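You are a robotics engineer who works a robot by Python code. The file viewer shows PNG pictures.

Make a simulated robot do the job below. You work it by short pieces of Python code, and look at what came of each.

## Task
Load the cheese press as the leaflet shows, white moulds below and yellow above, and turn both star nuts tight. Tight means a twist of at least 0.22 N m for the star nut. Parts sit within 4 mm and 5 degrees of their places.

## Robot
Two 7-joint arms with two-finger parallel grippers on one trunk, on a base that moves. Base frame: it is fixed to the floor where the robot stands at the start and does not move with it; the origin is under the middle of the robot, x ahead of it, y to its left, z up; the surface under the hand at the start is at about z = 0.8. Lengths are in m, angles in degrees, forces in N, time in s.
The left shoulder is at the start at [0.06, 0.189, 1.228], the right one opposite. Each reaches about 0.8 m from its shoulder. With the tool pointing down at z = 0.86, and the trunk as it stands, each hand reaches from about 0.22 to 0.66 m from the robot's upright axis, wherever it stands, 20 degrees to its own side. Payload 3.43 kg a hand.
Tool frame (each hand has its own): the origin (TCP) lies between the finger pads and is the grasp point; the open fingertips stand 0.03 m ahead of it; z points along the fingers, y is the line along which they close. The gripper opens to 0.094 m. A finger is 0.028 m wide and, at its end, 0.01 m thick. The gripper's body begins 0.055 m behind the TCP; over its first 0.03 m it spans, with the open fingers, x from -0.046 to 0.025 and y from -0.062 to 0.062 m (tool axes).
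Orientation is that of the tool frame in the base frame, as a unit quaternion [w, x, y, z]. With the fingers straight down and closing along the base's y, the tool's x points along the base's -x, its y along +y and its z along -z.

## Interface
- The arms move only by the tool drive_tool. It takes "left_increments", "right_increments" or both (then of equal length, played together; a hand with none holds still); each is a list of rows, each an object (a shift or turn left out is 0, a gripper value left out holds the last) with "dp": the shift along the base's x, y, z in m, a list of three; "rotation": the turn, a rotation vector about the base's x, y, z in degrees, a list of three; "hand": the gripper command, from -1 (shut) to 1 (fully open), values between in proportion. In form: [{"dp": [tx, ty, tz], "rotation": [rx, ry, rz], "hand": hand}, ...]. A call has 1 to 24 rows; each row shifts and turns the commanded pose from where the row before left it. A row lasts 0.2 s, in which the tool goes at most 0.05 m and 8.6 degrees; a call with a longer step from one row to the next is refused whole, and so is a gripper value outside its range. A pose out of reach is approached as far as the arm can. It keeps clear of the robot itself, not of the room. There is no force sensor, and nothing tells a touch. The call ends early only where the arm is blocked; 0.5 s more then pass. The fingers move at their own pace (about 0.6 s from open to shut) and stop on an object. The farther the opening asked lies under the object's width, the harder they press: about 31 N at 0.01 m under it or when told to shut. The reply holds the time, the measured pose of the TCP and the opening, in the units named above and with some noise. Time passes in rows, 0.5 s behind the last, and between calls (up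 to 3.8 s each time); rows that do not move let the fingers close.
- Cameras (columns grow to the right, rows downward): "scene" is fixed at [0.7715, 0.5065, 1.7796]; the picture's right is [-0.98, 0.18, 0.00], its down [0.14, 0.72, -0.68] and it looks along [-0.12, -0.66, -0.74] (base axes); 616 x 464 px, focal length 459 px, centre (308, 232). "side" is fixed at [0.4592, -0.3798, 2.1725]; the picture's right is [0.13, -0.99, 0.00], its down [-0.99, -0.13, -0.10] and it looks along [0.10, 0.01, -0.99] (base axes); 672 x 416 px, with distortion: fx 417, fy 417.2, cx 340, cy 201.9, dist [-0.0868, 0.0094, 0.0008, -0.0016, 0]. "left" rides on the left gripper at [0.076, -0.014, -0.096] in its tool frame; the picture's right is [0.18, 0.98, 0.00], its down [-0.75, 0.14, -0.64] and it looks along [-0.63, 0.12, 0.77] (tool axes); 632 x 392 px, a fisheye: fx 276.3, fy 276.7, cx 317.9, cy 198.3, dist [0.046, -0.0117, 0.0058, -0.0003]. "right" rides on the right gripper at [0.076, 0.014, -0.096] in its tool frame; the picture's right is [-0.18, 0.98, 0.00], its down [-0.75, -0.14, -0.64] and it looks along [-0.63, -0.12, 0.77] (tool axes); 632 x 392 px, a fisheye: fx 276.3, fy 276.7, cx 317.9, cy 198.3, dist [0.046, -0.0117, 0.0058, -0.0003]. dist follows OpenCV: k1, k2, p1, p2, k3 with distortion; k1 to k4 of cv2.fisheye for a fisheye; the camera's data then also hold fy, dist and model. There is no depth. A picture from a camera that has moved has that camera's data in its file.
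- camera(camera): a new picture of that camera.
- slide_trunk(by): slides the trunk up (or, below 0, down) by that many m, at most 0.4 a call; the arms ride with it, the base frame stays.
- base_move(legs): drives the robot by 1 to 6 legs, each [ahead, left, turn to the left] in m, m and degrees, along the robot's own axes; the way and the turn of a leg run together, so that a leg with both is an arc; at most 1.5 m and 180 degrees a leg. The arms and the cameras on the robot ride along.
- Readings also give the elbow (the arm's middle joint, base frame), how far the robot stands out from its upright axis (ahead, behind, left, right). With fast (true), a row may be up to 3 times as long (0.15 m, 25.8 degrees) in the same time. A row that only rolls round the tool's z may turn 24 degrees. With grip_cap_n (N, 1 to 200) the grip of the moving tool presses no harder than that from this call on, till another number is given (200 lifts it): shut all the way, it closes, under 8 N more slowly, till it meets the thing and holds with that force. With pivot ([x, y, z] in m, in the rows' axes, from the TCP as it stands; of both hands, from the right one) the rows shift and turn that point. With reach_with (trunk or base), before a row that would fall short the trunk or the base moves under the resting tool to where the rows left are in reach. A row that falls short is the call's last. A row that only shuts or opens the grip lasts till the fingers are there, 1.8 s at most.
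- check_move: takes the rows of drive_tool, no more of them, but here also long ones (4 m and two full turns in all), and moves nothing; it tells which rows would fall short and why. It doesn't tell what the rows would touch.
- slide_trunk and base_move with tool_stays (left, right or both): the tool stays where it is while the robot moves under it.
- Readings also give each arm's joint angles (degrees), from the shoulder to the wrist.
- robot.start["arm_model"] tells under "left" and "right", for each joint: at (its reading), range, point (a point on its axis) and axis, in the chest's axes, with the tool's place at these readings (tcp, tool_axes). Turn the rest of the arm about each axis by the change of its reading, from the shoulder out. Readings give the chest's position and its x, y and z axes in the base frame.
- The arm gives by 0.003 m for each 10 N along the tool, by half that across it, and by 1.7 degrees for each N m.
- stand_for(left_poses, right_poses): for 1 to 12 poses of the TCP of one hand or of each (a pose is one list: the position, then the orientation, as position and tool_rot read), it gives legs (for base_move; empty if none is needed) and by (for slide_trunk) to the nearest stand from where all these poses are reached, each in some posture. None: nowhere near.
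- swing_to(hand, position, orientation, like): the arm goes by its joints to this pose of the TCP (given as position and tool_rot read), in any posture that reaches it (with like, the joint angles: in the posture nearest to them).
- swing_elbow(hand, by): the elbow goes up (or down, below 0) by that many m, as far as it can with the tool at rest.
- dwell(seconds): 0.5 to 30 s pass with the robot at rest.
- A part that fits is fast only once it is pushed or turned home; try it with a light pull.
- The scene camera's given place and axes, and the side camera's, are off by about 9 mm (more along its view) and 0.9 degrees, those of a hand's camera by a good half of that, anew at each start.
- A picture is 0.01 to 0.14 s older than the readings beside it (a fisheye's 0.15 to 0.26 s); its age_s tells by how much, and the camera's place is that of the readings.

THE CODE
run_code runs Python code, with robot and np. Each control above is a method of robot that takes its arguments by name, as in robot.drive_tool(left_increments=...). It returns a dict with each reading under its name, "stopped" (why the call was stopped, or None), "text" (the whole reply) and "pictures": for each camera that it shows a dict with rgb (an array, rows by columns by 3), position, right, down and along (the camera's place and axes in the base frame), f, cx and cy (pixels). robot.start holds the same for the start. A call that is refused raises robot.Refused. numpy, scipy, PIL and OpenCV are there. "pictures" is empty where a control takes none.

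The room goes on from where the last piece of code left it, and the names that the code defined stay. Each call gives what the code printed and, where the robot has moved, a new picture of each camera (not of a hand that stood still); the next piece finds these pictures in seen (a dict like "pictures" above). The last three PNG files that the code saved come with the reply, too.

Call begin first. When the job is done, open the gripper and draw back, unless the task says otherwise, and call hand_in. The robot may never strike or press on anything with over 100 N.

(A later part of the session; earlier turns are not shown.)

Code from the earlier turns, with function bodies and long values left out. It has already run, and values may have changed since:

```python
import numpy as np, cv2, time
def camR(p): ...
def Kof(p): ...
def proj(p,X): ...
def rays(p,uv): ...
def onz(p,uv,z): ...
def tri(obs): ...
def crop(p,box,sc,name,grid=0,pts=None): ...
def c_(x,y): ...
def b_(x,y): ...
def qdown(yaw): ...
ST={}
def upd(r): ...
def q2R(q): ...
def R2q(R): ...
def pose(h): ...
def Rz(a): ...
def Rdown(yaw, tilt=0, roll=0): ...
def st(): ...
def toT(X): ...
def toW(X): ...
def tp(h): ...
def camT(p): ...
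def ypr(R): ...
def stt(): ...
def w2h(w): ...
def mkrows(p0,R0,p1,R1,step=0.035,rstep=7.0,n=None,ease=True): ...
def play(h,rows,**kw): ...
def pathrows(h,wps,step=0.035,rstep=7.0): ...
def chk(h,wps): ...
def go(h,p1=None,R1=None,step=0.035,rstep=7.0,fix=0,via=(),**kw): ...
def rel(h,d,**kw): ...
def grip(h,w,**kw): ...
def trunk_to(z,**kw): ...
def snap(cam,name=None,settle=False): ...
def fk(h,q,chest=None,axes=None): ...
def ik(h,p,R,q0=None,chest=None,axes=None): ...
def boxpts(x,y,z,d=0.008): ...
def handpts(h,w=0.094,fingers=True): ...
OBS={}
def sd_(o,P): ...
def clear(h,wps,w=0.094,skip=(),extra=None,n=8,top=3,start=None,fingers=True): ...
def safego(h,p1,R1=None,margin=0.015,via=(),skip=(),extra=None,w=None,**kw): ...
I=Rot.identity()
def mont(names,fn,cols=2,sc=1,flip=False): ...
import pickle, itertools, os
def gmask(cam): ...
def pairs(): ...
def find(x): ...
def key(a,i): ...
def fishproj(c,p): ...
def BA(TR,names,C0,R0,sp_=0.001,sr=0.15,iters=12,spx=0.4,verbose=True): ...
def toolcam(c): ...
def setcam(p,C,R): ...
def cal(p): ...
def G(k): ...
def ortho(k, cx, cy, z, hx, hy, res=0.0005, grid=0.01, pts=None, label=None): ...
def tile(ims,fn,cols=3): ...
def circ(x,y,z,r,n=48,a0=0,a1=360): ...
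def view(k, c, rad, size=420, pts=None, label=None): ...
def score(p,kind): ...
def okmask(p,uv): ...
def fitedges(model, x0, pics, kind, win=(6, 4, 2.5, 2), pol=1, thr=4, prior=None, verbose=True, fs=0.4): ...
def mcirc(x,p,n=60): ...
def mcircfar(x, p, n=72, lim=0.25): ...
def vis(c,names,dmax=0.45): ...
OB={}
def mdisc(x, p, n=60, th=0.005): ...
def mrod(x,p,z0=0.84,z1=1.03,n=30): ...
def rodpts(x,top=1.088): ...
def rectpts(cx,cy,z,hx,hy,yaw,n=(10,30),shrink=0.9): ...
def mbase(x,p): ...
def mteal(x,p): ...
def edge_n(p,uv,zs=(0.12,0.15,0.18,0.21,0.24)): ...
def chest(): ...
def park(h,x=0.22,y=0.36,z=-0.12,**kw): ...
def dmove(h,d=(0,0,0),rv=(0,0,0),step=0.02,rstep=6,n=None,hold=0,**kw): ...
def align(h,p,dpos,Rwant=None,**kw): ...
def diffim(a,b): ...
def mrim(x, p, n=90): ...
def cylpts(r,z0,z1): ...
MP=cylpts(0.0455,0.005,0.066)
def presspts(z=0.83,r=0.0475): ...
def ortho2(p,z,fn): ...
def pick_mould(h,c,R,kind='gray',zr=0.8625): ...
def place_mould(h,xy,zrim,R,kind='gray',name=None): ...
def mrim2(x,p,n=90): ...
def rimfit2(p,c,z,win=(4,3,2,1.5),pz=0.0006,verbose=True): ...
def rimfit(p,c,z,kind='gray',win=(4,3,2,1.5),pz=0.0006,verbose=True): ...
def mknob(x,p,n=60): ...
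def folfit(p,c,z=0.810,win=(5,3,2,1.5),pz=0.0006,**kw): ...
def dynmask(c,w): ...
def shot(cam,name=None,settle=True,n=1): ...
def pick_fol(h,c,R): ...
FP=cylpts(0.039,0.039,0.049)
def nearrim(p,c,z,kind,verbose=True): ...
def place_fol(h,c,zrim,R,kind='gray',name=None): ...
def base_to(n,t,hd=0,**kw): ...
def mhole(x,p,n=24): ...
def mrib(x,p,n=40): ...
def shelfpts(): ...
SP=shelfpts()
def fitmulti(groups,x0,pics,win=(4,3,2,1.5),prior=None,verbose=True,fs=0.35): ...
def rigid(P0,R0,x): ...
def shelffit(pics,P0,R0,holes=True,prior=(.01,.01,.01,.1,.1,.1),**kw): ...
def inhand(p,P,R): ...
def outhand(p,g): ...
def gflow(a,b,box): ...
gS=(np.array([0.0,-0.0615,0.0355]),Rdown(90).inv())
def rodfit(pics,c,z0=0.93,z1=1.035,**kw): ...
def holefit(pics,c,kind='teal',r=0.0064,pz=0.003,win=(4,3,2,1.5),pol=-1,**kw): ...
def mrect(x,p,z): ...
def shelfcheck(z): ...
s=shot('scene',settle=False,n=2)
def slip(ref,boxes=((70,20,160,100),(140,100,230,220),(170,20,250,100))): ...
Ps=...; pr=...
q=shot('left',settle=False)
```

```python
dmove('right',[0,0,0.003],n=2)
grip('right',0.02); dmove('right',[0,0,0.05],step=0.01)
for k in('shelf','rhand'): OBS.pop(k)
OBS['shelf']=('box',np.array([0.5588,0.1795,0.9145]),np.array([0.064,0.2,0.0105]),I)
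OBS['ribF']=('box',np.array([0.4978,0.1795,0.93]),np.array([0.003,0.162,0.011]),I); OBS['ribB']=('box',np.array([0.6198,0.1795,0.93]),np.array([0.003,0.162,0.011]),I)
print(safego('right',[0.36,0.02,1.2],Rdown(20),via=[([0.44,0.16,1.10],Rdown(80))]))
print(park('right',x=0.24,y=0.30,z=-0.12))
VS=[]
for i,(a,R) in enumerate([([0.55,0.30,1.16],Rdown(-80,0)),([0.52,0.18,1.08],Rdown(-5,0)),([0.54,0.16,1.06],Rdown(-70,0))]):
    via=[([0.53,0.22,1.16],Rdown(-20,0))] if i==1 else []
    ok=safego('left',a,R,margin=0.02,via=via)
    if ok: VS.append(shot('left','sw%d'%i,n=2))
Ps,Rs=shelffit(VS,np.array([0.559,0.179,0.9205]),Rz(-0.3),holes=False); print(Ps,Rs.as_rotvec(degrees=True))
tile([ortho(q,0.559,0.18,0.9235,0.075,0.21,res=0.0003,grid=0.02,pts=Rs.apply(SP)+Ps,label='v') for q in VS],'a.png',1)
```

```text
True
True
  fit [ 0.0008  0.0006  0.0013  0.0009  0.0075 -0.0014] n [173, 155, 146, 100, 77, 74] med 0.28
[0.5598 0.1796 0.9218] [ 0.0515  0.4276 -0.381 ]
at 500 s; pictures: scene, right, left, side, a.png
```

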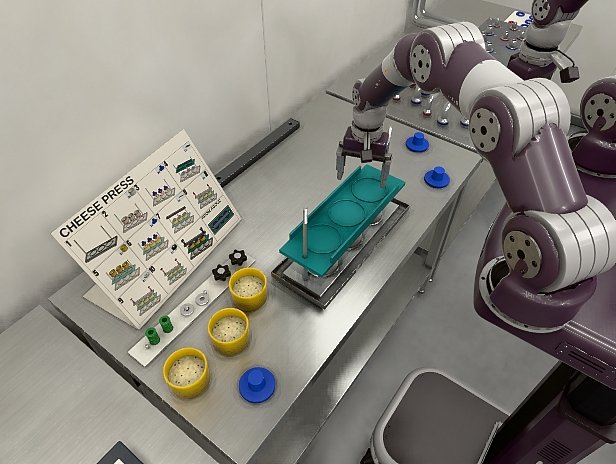

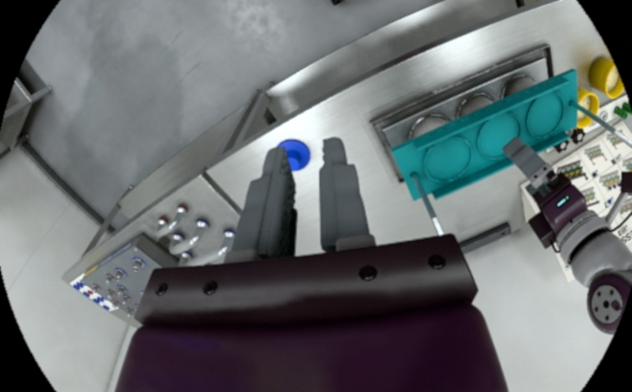

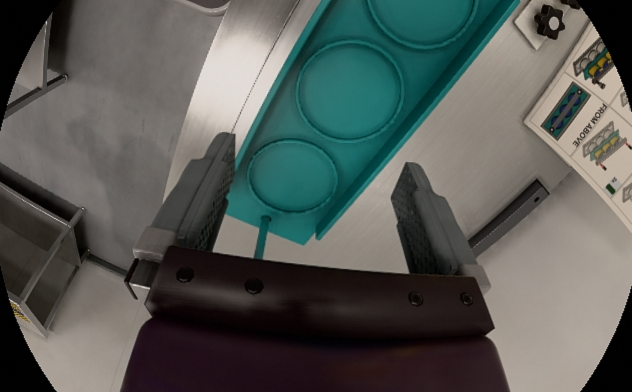

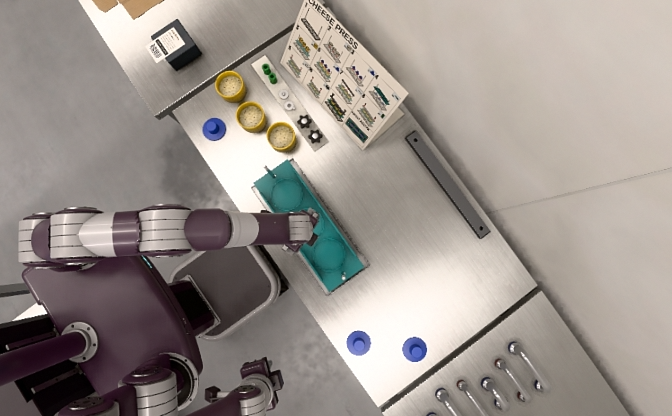

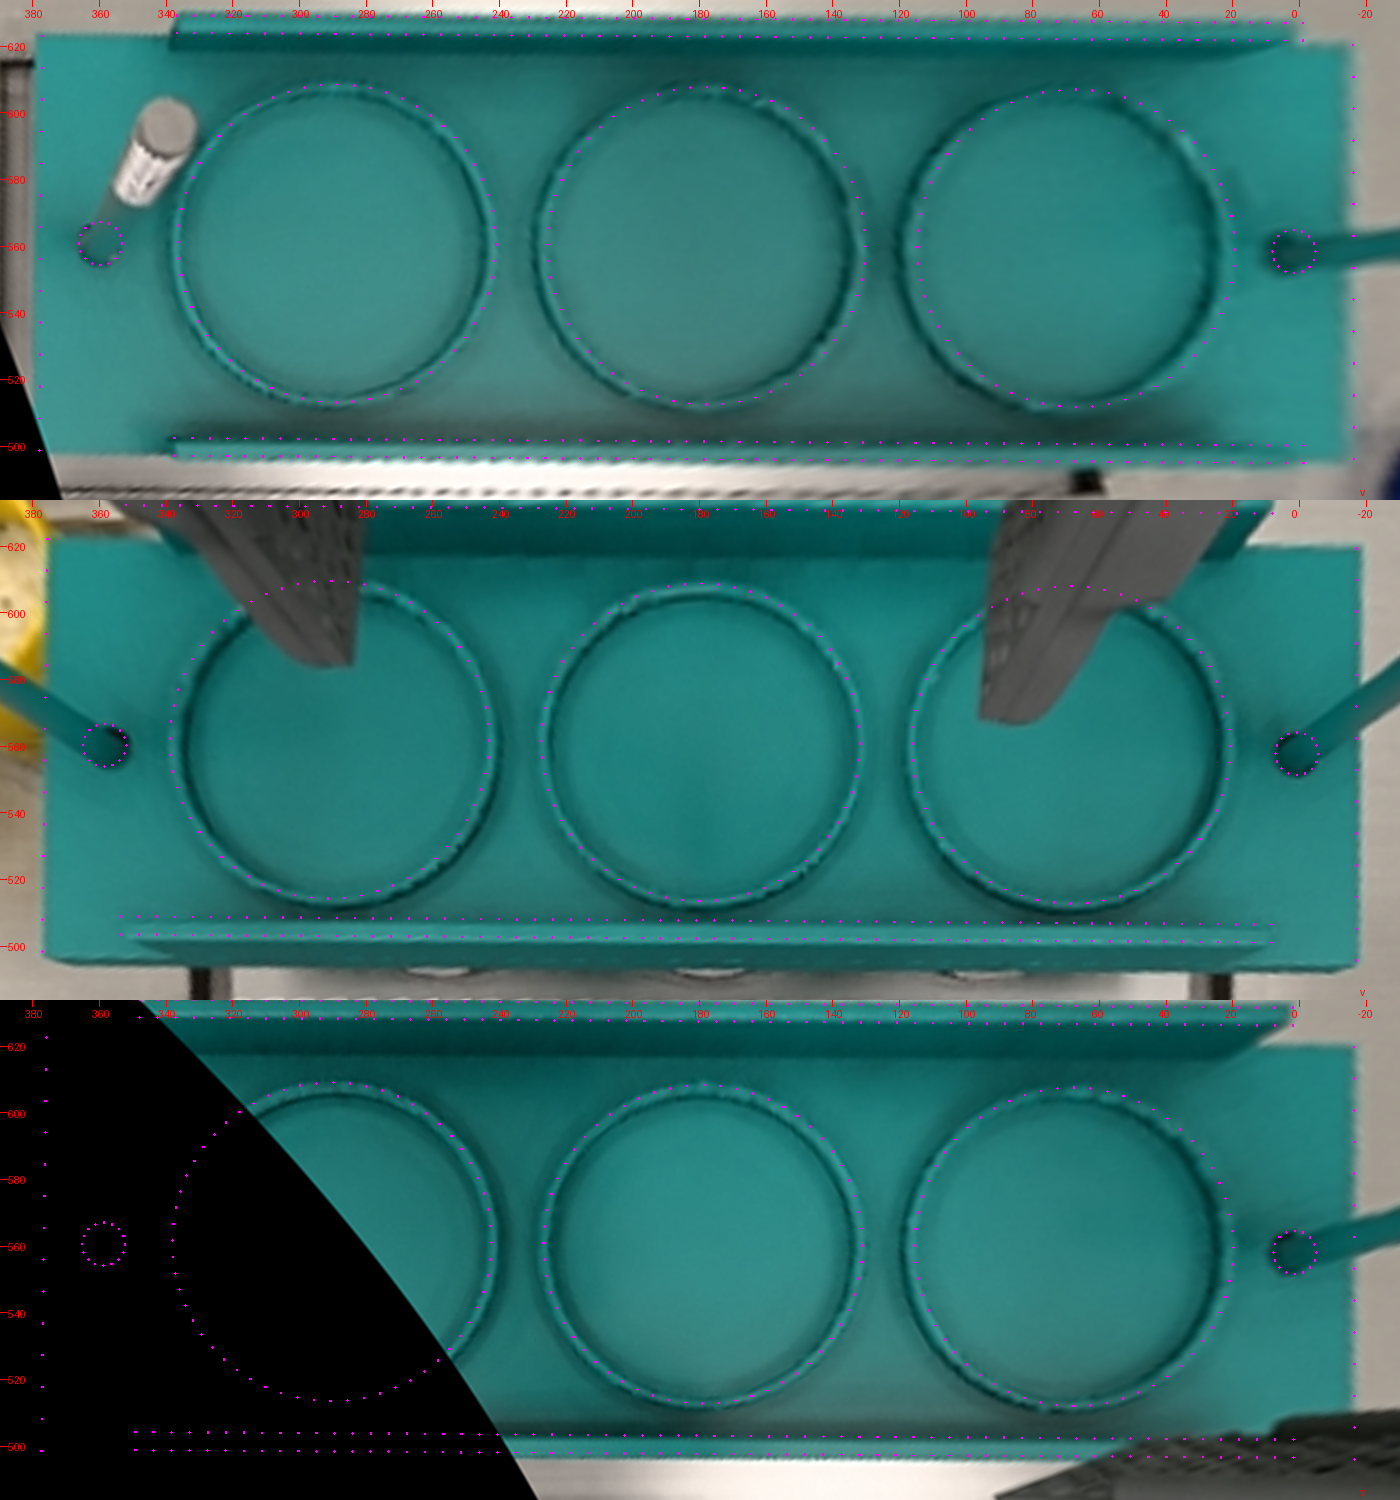

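```python
RING2={1:np.array([0.5599,0.2892]),2:np.array([0.5592,0.1792]),3:np.array([0.5585,0.0692])}
ok=safego('left',[0.45,0.45,1.17],Rdown(0),via=[([0.52,0.2,1.17],Rdown(-30))]); print(ok)
base_to(0.12,0.28,0); 
ok=safego('left',[0.64,0.48,1.03],Rdown(10)); print(ok)
trunk_to(1.24,tool_stays='left'); stt()
ok=safego('left',[0.652,0.4698,0.925],Rdown(10),margin=0.012); print(ok)
if ok: ok=pick_mould('left',OB['Y3'],Rdown(10),'yel'); print(ok)
stt()
```

```text
True
True
left [0.6384 0.4794 1.0279] [10.02 -0.07 -0.15] w 0.0938 [1.3, 35.9, 26.5, 75.5, 0.3, 42.0, 8.6]
right [ 0.3617 -0.0171  1.1168] [-19.59  -0.03  -0.16] w 0.0199 [31.2, -12.1, 28.4, 133.5, -0.2, 30.1, -11.4]
chest [0.1214 0.2802 1.24  ] hd 0.0 t 510.8 stopped None
True
  fit [0.6529 0.4697 0.8624 0.0455 0.0414] n [76] med 0.11
  fit [0.6526 0.4684 0.8628 0.0455 0.0414] n [76] med 0.19
 off [-0.001   0.0009  0.    ] [10.0994  0.0444  0.1288]
  fit [0.6523 0.469  0.8617 0.0455 0.0414] n [74] med 0.16
 off [ 0.0003 -0.0001 -0.    ] [10.1097  0.147   0.1267]
  fit [0.6523 0.4689 0.8614 0.0455 0.0414] n [44] med 0.12
 at [-0.0002 -0.      0.0048]
 width 0.0888
  fit [0.6516 0.4689 0.8614 0.0455 0.0414] n [41] med 0.1
 held [-0.0003 -0.      0.0048]
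True
left [0.6508 0.4681 0.9566] [10.17  0.    0.36] w 0.0888 [-0.1, 46.9, 27.4, 68.7, -0.2, 36.9, 10.5]
right [ 0.3621 -0.0171  1.117 ] [-19.59  -0.03  -0.16] w 0.0199 [31.2, -12.1, 28.4, 133.5, -0.2, 30.1, -11.5]
chest [0.122  0.2802 1.2403] hd 0.0 t 521.4 stopped None
at 521 s; pictures: scene, right, left, side, a.png
```

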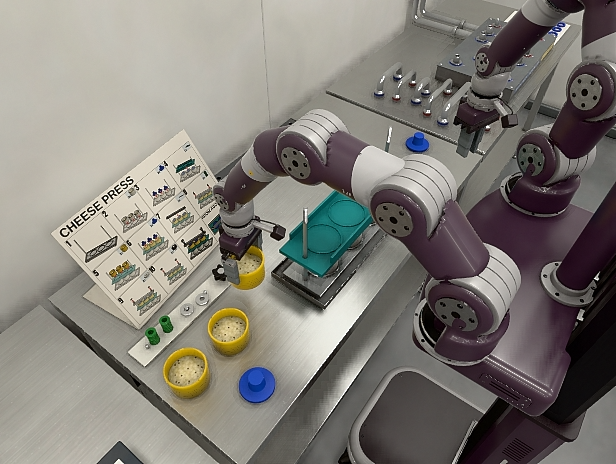

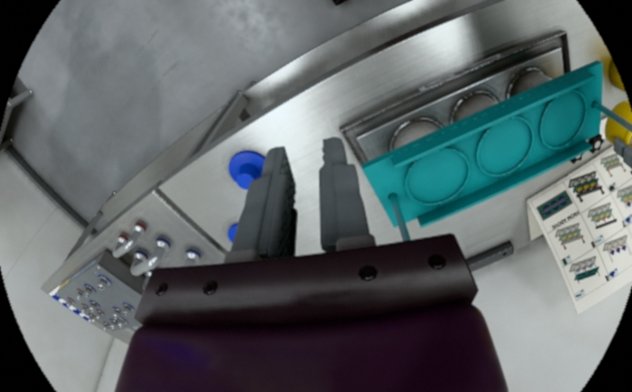

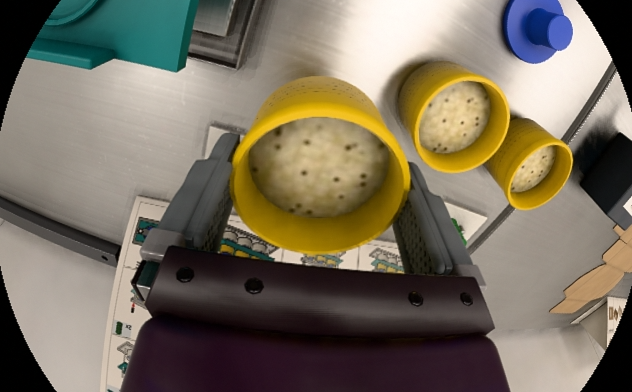

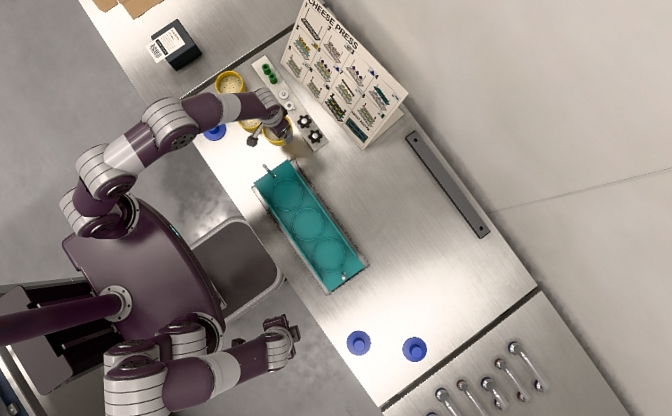

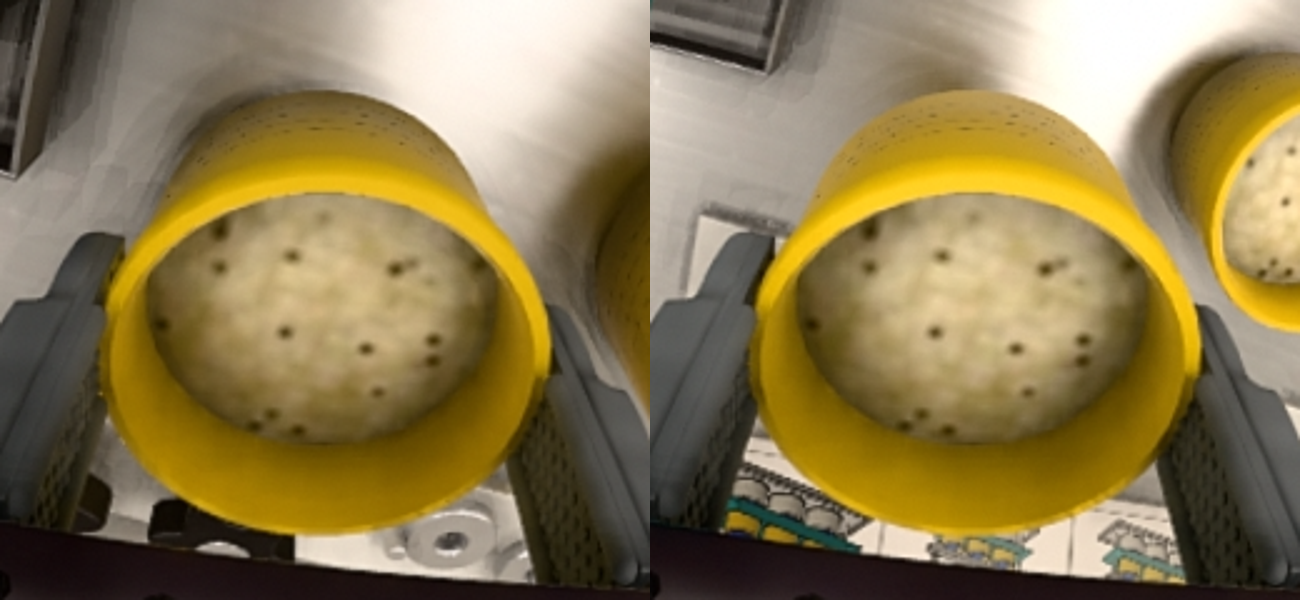

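```python
del OBS['Y3']
def to_upper(k,yaw,extra,zfin):
    ok=safego('left',[0.46,0.47,1.075],Rdown(0),extra=extra,via=[([0.56,0.50,1.05],Rdown(0))]); 
    if not ok: return False
    base_to(0.07,0.28,0)
    base_to(0.07,{1:0.08,2:0.0,3:-0.06}[k],0); stt()
    t=RING2[k][1]; tt=t+{1:-0.01,2:0,3:0.01}[k]
    return safego('left',[*RING2[k],zfin],Rdown(yaw),extra=extra,margin=0.012,via=[([0.43,0.18,1.075],Rdown(yaw)),([0.45,tt,1.075],Rdown(yaw)),([0.555,tt,1.07],Rdown(yaw))],step=0.03)
ok=to_upper(3,-90,MP,1.025); print(ok); stt()
if ok: print(place_mould('left',RING2[3],0.9825,Rdown(-90),'yel',name='U3'))
```

```text
left [0.4114 0.1198 1.0755] [-0.65 -0.07 -0.41] w 0.0888 [0.6, -0.3, 37.7, 114.7, 0.9, 27.8, -1.6]
right [ 0.3071 -0.3685  1.1172] [-20.    -0.03  -0.16] w 0.0199 [31.2, -12.0, 28.4, 133.4, -0.3, 30.1, -11.4]
chest [ 0.0701 -0.0684  1.24  ] hd -0.2 t 531.0 stopped None
True
left [0.5576 0.0692 1.0262] [-89.93   0.32  -0.13] w 0.0888 [-6.2, 31.0, 29.5, 81.8, 0.5, 37.6, -83.7]
right [ 0.3071 -0.3689  1.1172] [-20.    -0.1   -0.06] w 0.0199 [31.2, -12.1, 28.4, 133.5, -0.2, 30.1, -11.5]
chest [ 0.0701 -0.0684  1.2405] hd -0.2 t 537.5 stopped None
 d [-0.0003  0.0002 -0.0389] [-89.8765   0.31    -0.1105]
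 d [-0.     -0.0001 -0.0187] [-89.8703  -0.0233   0.1939]
 d [-0.0008 -0.0006 -0.0062]
 rim z 0.9826249693207022
  fit [0.5582 0.0699 0.9821 0.0455 0.0414] n [76] med 0.1
 placed off [-0.0003  0.0007] 0.9821153773946077
True
at 545 s; pictures: scene, right, left, side, a.png
```

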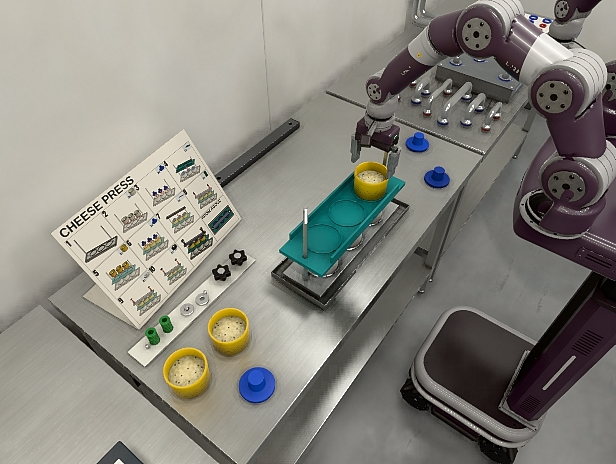

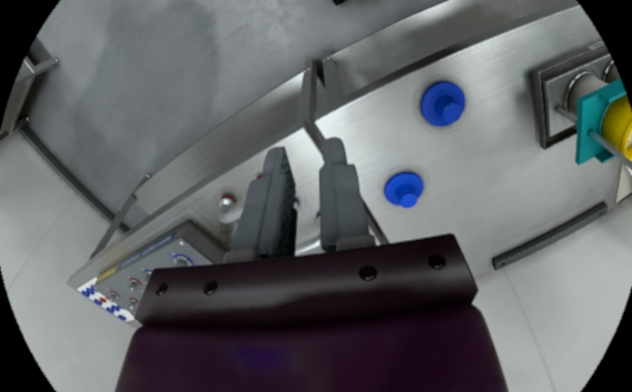

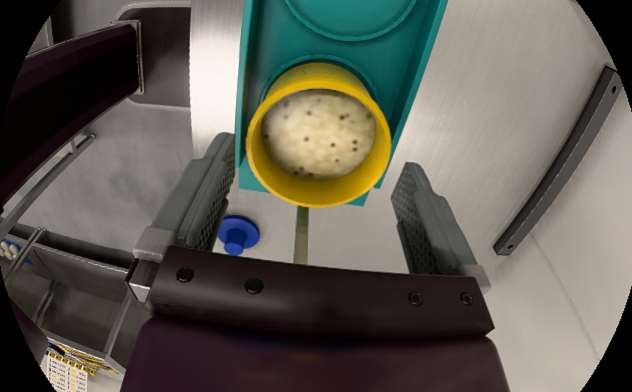

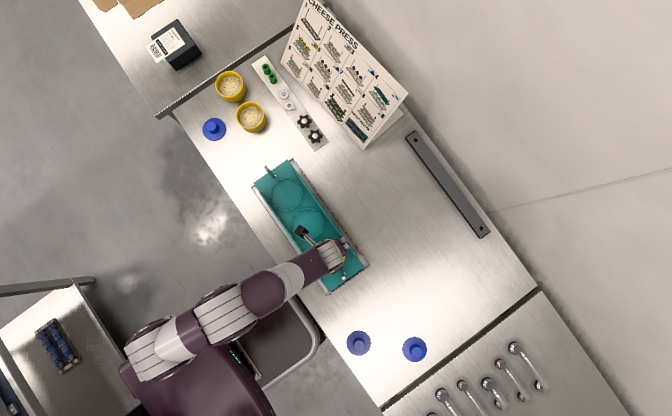

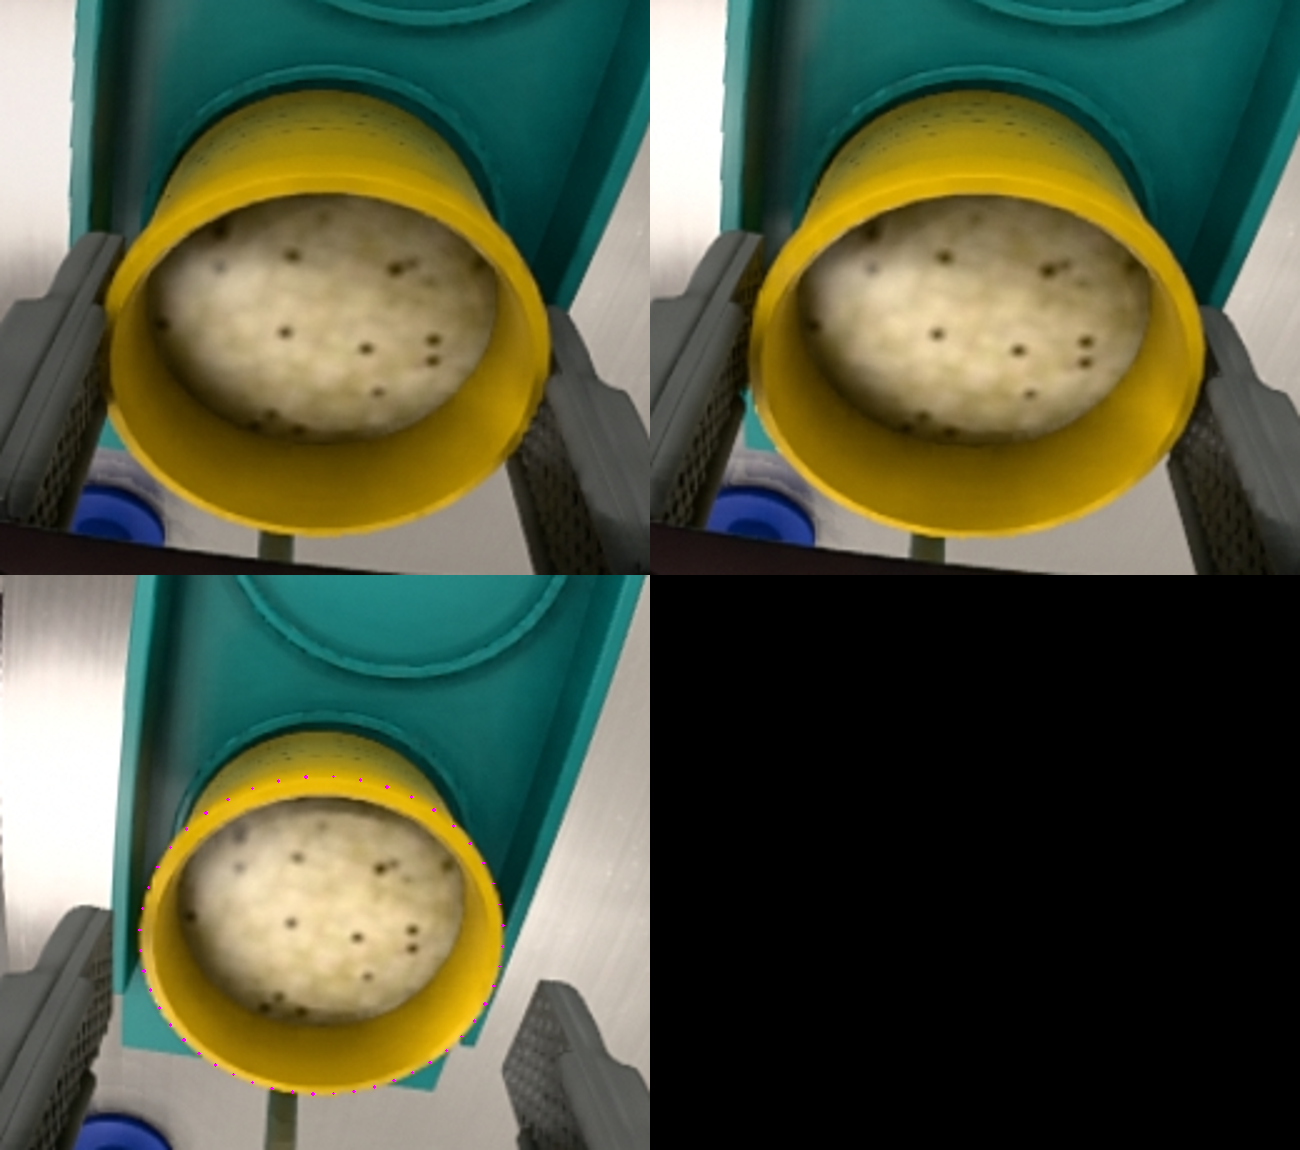

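```python
def leave_upper(k,yaw):
    tt=RING2[k][1]+{1:-0.012,2:0,3:0.012}[k]; c,_=chest()
    return safego('left',[0.42,c[1]+0.19,1.085],Rdown(0),margin=0.012,via=[([0.557,tt,1.075],Rdown(yaw)),([0.44,tt,1.08],Rdown(yaw))],step=0.03)
def fetch_yellow(name,yaw=5):
    base_to(0.07,0.38,0); base_to(0.12,0.38,0); c=OB[name]
    ok=safego('left',[c[0],c[1],0.925],Rdown(yaw),margin=0.012,via=[([c[0]-0.01,c[1],1.0],Rdown(yaw))])
    if ok: ok=pick_mould('left',c,Rdown(yaw),'yel')
    if ok: del OBS[name]
    return ok
def to_upper(k,yaw,extra,zfin):
    c,_=chest()
    ok=safego('left',[0.46,c[1]+0.19,1.075],Rdown(0),extra=extra,via=[([0.56,c[1]+0.22,1.05],Rdown(0))]); 
    if not ok: return False
    base_to(0.07,c[1],0)
    base_to(0.07,{1:0.06,2:0.0,3:-0.06}[k],0); stt()
    t=RING2[k][1]; tt=t+{1:-0.01,2:0,3:0.01}[k]
    return safego('left',[*RING2[k],zfin],Rdown(yaw),extra=extra,margin=0.012,via=[([0.43,0.18,1.075],Rdown(yaw)),([0.45,tt,1.075],Rdown(yaw)),([0.555,tt,1.07],Rdown(yaw))],step=0.03)
ok=leave_upper(3,-90); print(ok)
if ok: ok=fetch_yellow('Y2'); print(ok)
if ok:
    os.replace('a.png','b.png'); ok=to_upper(2,-90,MP,1.025); print(ok)
if ok: print(place_mould('left',RING2[2],0.9825,Rdown(-90),'yel',name='U2'))
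```

```text
True
  fit [0.6101 0.5834 0.8619 0.0455 0.0414] n [75] med 0.07
  fit [0.61   0.5836 0.8623 0.0455 0.0414] n [72] med 0.16
 off [-0.0002 -0.0008 -0.    ] [ 5.0911 -0.098  -0.0125]
  fit [0.6091 0.5846 0.8628 0.0455 0.0414] n [43] med 0.14
 at [0.0004 0.001  0.0037]
 width 0.0906
  fit [0.6095 0.5831 0.8631 0.0455 0.0414] n [41] med 0.13
 held [-0.     -0.0001  0.0037]
True
left [0.4098 0.1814 1.0757] [-0.03  0.16  0.2 ] w 0.0906 [0.4, -0.7, 37.8, 115.5, -0.6, 27.1, 0.8]
right [ 0.3052 -0.3082  1.1166] [-20.32  -0.03  -0.16] w 0.0199 [31.2, -12.0, 28.4, 133.4, -0.3, 30.1, -11.4]
chest [ 0.0681 -0.006   1.2409] hd -0.9 t 578.5 stopped None
True
 d [ 0.001   0.0009 -0.0376] [-89.9988   0.2919   0.2383]
 d [-0.0009 -0.0012 -0.0182] [-89.9941  -0.1094  -0.2011]
 d [ 0.0003  0.0007 -0.0065]
 rim z 0.9817682630578706
  fit [0.5597 0.1788 0.9832 0.0455 0.0414] n [75] med 0.14
 placed off [ 0.0005 -0.0004] 0.9832276953352405
True
at 591 s; pictures: scene, right, left, side, b.png, a.png
```

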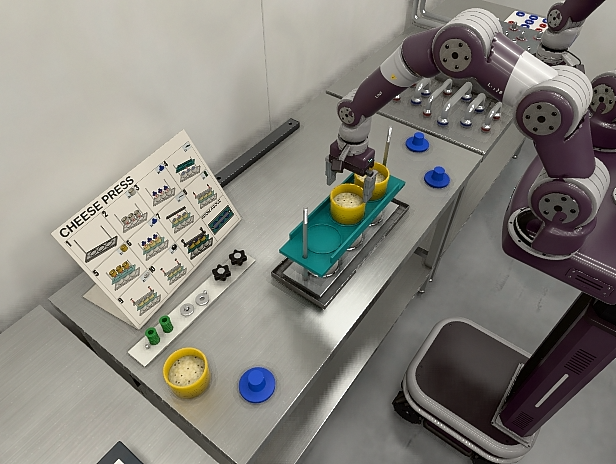

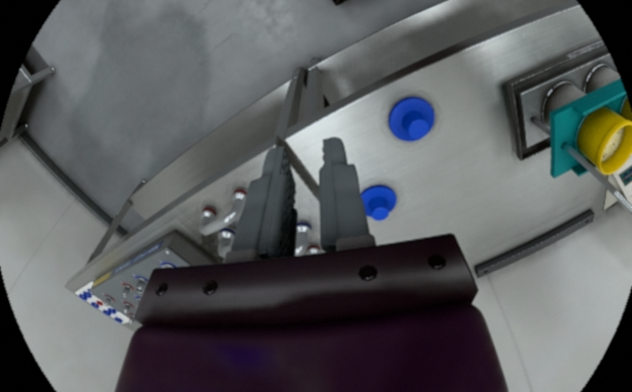

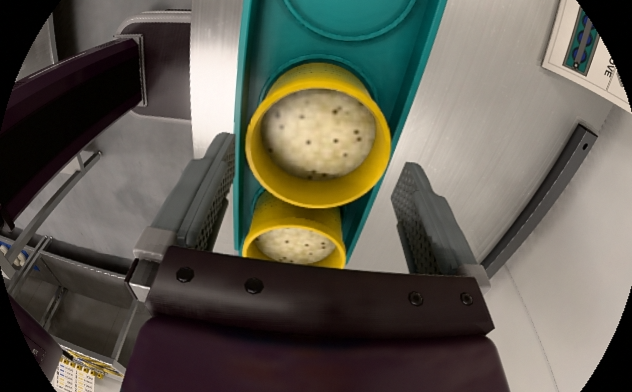

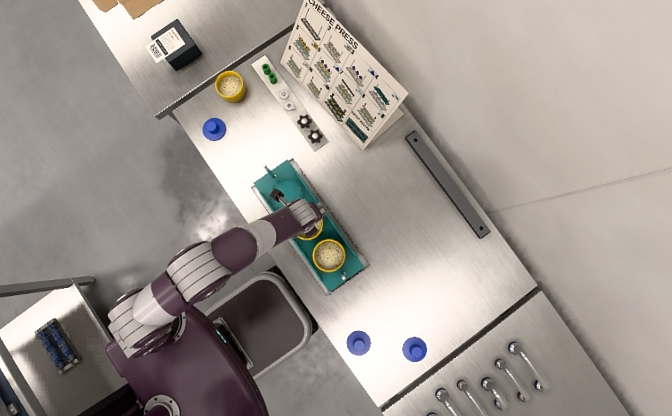

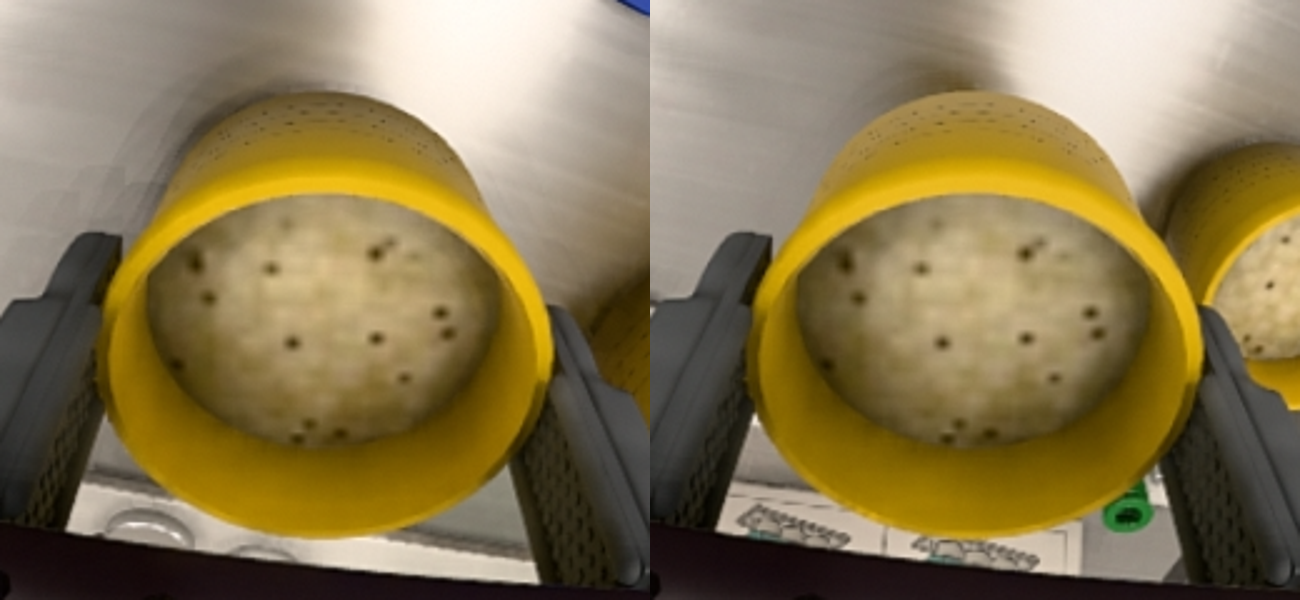

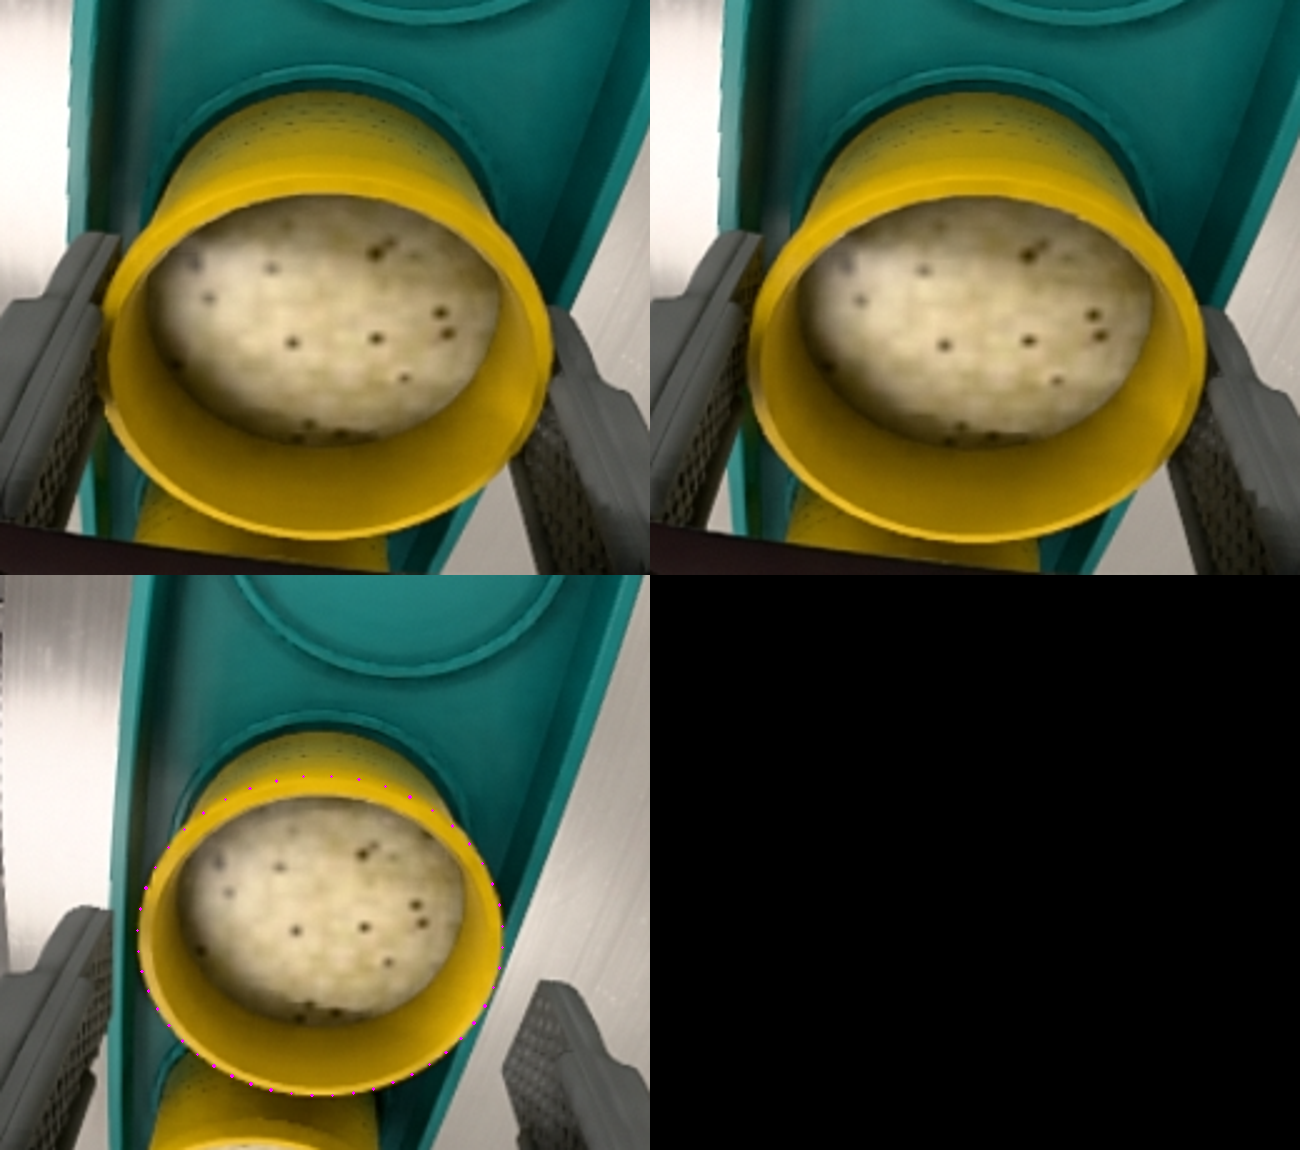

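```python
ok=leave_upper(2,-90); print(ok)
if ok: ok=fetch_yellow('Y1',15); print(ok)
if ok:
    os.replace('a.png','b.png'); ok=to_upper(1,90,MP,1.025); print(ok)
if ok: print(place_mould('left',RING2[1],0.9825,Rdown(90),'yel',name='U1'))
```

```text
True
  fit [0.6137 0.713  0.8621 0.0455 0.0414] n [75] med 0.07
  fit [0.6134 0.712  0.8619 0.0455 0.0414] n [76] med 0.17
 off [-0.0012 -0.0003  0.    ] [15.058  -0.0399 -0.2946]
  fit [0.614  0.7124 0.8618 0.0455 0.0414] n [76] med 0.17
 off [ 0.0001  0.0008 -0.    ] [15.0592 -0.0205 -0.2655]
  fit [0.6136 0.712  0.8614 0.0455 0.0414] n [46] med 0.14
 at [0.     0.0003 0.0053]
 width 0.0898
  fit [0.6134 0.7117 0.8619 0.0455 0.0414] n [43] med 0.1
 held [-0.0001  0.0001  0.0053]
True
left [0.4108 0.2459 1.0772] [-0.18  0.15 -0.06] w 0.0898 [0.3, 0.2, 37.2, 114.8, 0.1, 27.7, -0.6]
right [ 0.31   -0.2426  1.1158] [-19.59  -0.13  -0.22] w 0.0199 [31.2, -12.0, 28.4, 133.4, -0.3, 30.1, -11.4]
chest [0.0691 0.0571 1.2405] hd -0.1 t 626.4 stopped None
True
 d [-0.0009 -0.0004 -0.0348] [90.0671 -0.0094  0.2916]
 d [ 0.0007 -0.0005 -0.0186] [90.096  -0.108  -0.3115]
 d [-0.0001 -0.0008 -0.006 ]
 rim z 0.982611226537265
  fit [0.5598 0.289  0.9824 0.0455 0.0414] n [75] med 0.08
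 placed off [-0.0001 -0.0002] 0.9823571463750781
True
at 641 s; pictures: scene, right, left, side, b.png, a.png
```

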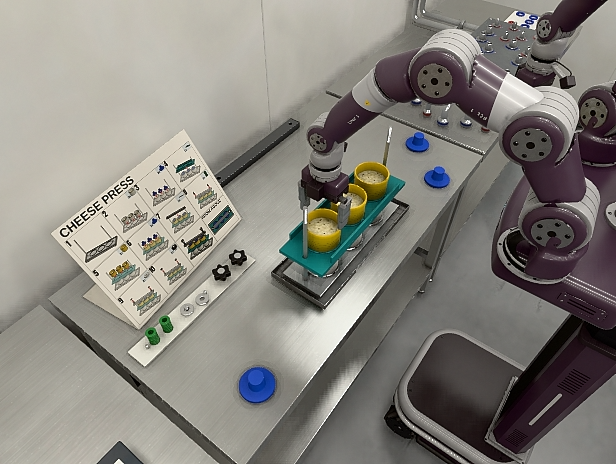

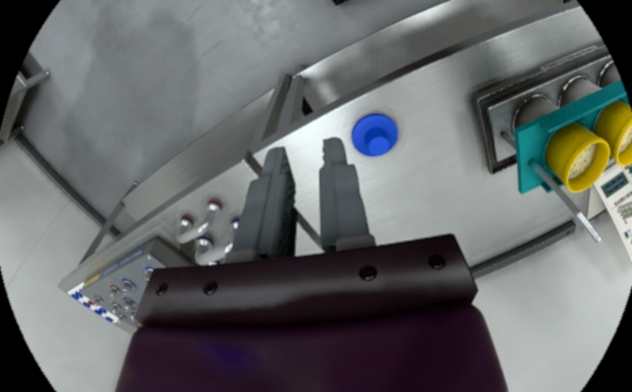

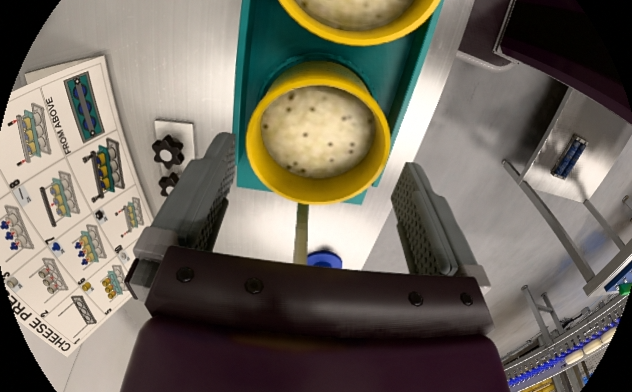

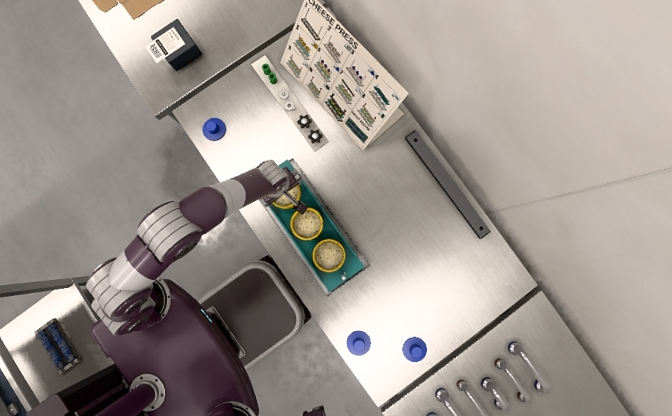

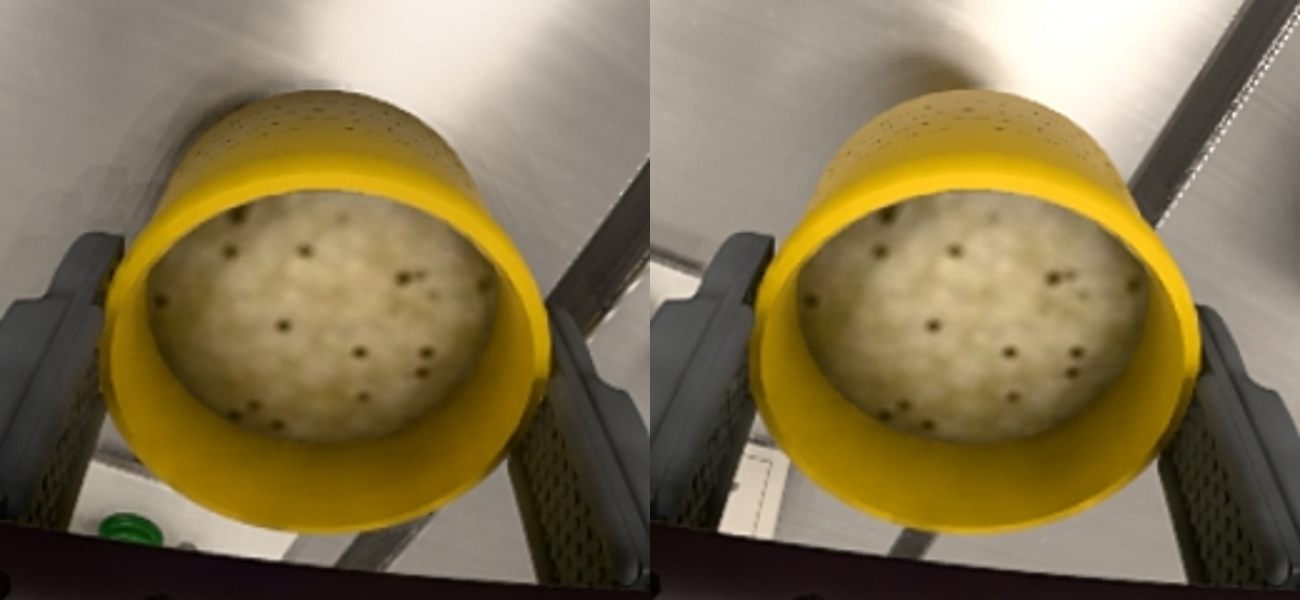

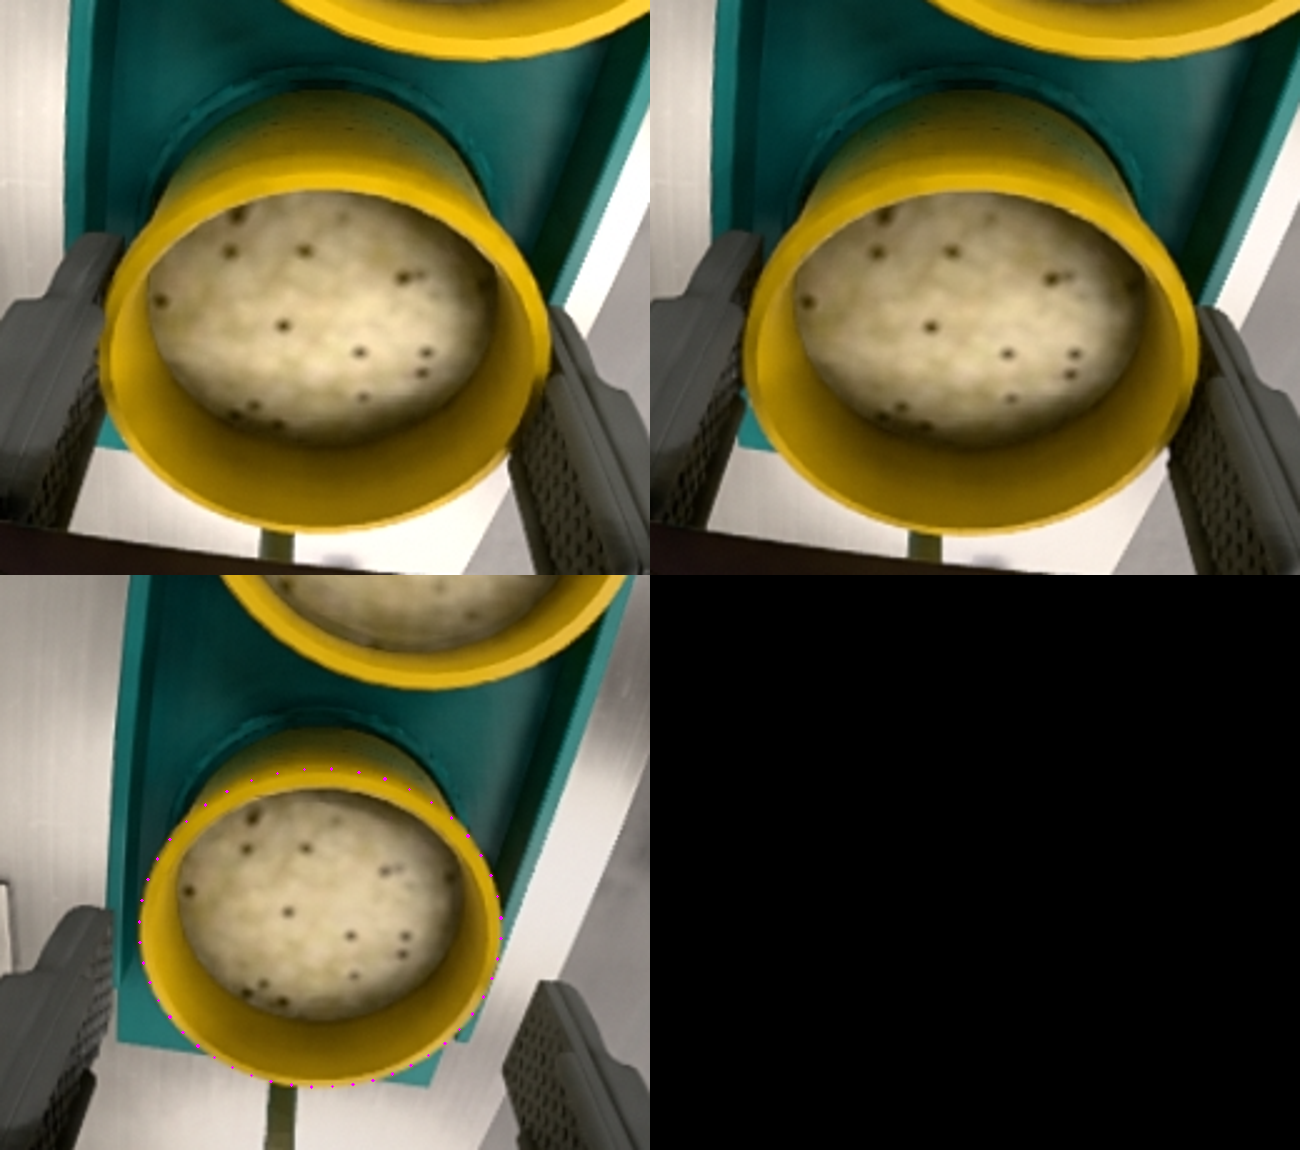

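```python
ok=leave_upper(1,90); print(ok)
base_to(0.07,0.20,0); grip('left',0.055)
if ok: ok=safego('left',[0.486,0.635,0.90],Rdown(30),via=[([0.43,0.55,1.03],Rdown(20))]); print(ok); stt()
if ok: ok=pick_fol('left',OB['F1'],Rdown(30)); print(ok)
if ok:
    os.replace('a.png','b.png'); del OBS['F1'],OBS['F1d']
    ok=safego('left',[0.42,0.40,1.085],Rdown(60),extra=FP,via=[([0.44,0.55,1.06],Rdown(40))]); print(ok)
if ok:
    base_to(0.07,0.07,0)
    ok=safego('left',[*RING2[1],1.057],Rdown(90),extra=FP,margin=0.012,via=[([0.45,0.275,1.085],Rdown(90)),([0.555,0.28,1.08],Rdown(90))],step=0.03); print(ok)
if ok: print(place_fol('left',OB['U1'],0.9825,Rdown(90),'yel',name='KU1'))
```

```text
True
True
left [0.4855 0.638  0.8975] [29.98  0.03 -0.23] w 0.0554 [34.5, 49.5, 32.6, 71.8, 0.5, 26.0, -5.3]
right [ 0.3119 -0.094   1.1161] [-19.33  -0.03  -0.16] w 0.0199 [31.2, -12.0, 28.4, 133.4, -0.2, 30.1, -11.4]
chest [0.0702 0.2027 1.2405] hd 0.0 t 654.3 stopped None
  fit [0.4858 0.635  0.8117 0.039  0.005 ] n [56] med 0.15
  fit [0.4863 0.6343 0.8114 0.039  0.005 ] n [45] med 0.11
 off [-0.0001  0.0013 -0.0663]
 width 0.0328
  fit [0.4848 0.635  0.8122 0.039  0.005 ] n [31] med 0.11
 held [ 0.0001 -0.0002  0.0391]
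  fit [0.4852 0.6341 0.9308 0.039  0.005 ] n [31] med 0.09
 held [ 0.0001 -0.0002  0.0393]
True
True
True
  fit [0.5595 0.2882] n [44] med 0.1
 d [-0.0009  0.0013 -0.0359] [90.097   0.0948 -0.1916]
  fit [0.5597 0.2888] n [43] med 0.12
 d [ 0.0003 -0.0004 -0.0264] [90.0808 -0.1621  0.234 ]
 z 0.015040959940924359
 z -0.014224881650070409
  fit [0.5606 0.2896 0.9983 0.016 ] n [31] med 0.24
True
at 683 s; pictures: scene, right, left, side, b.png, a.png
```

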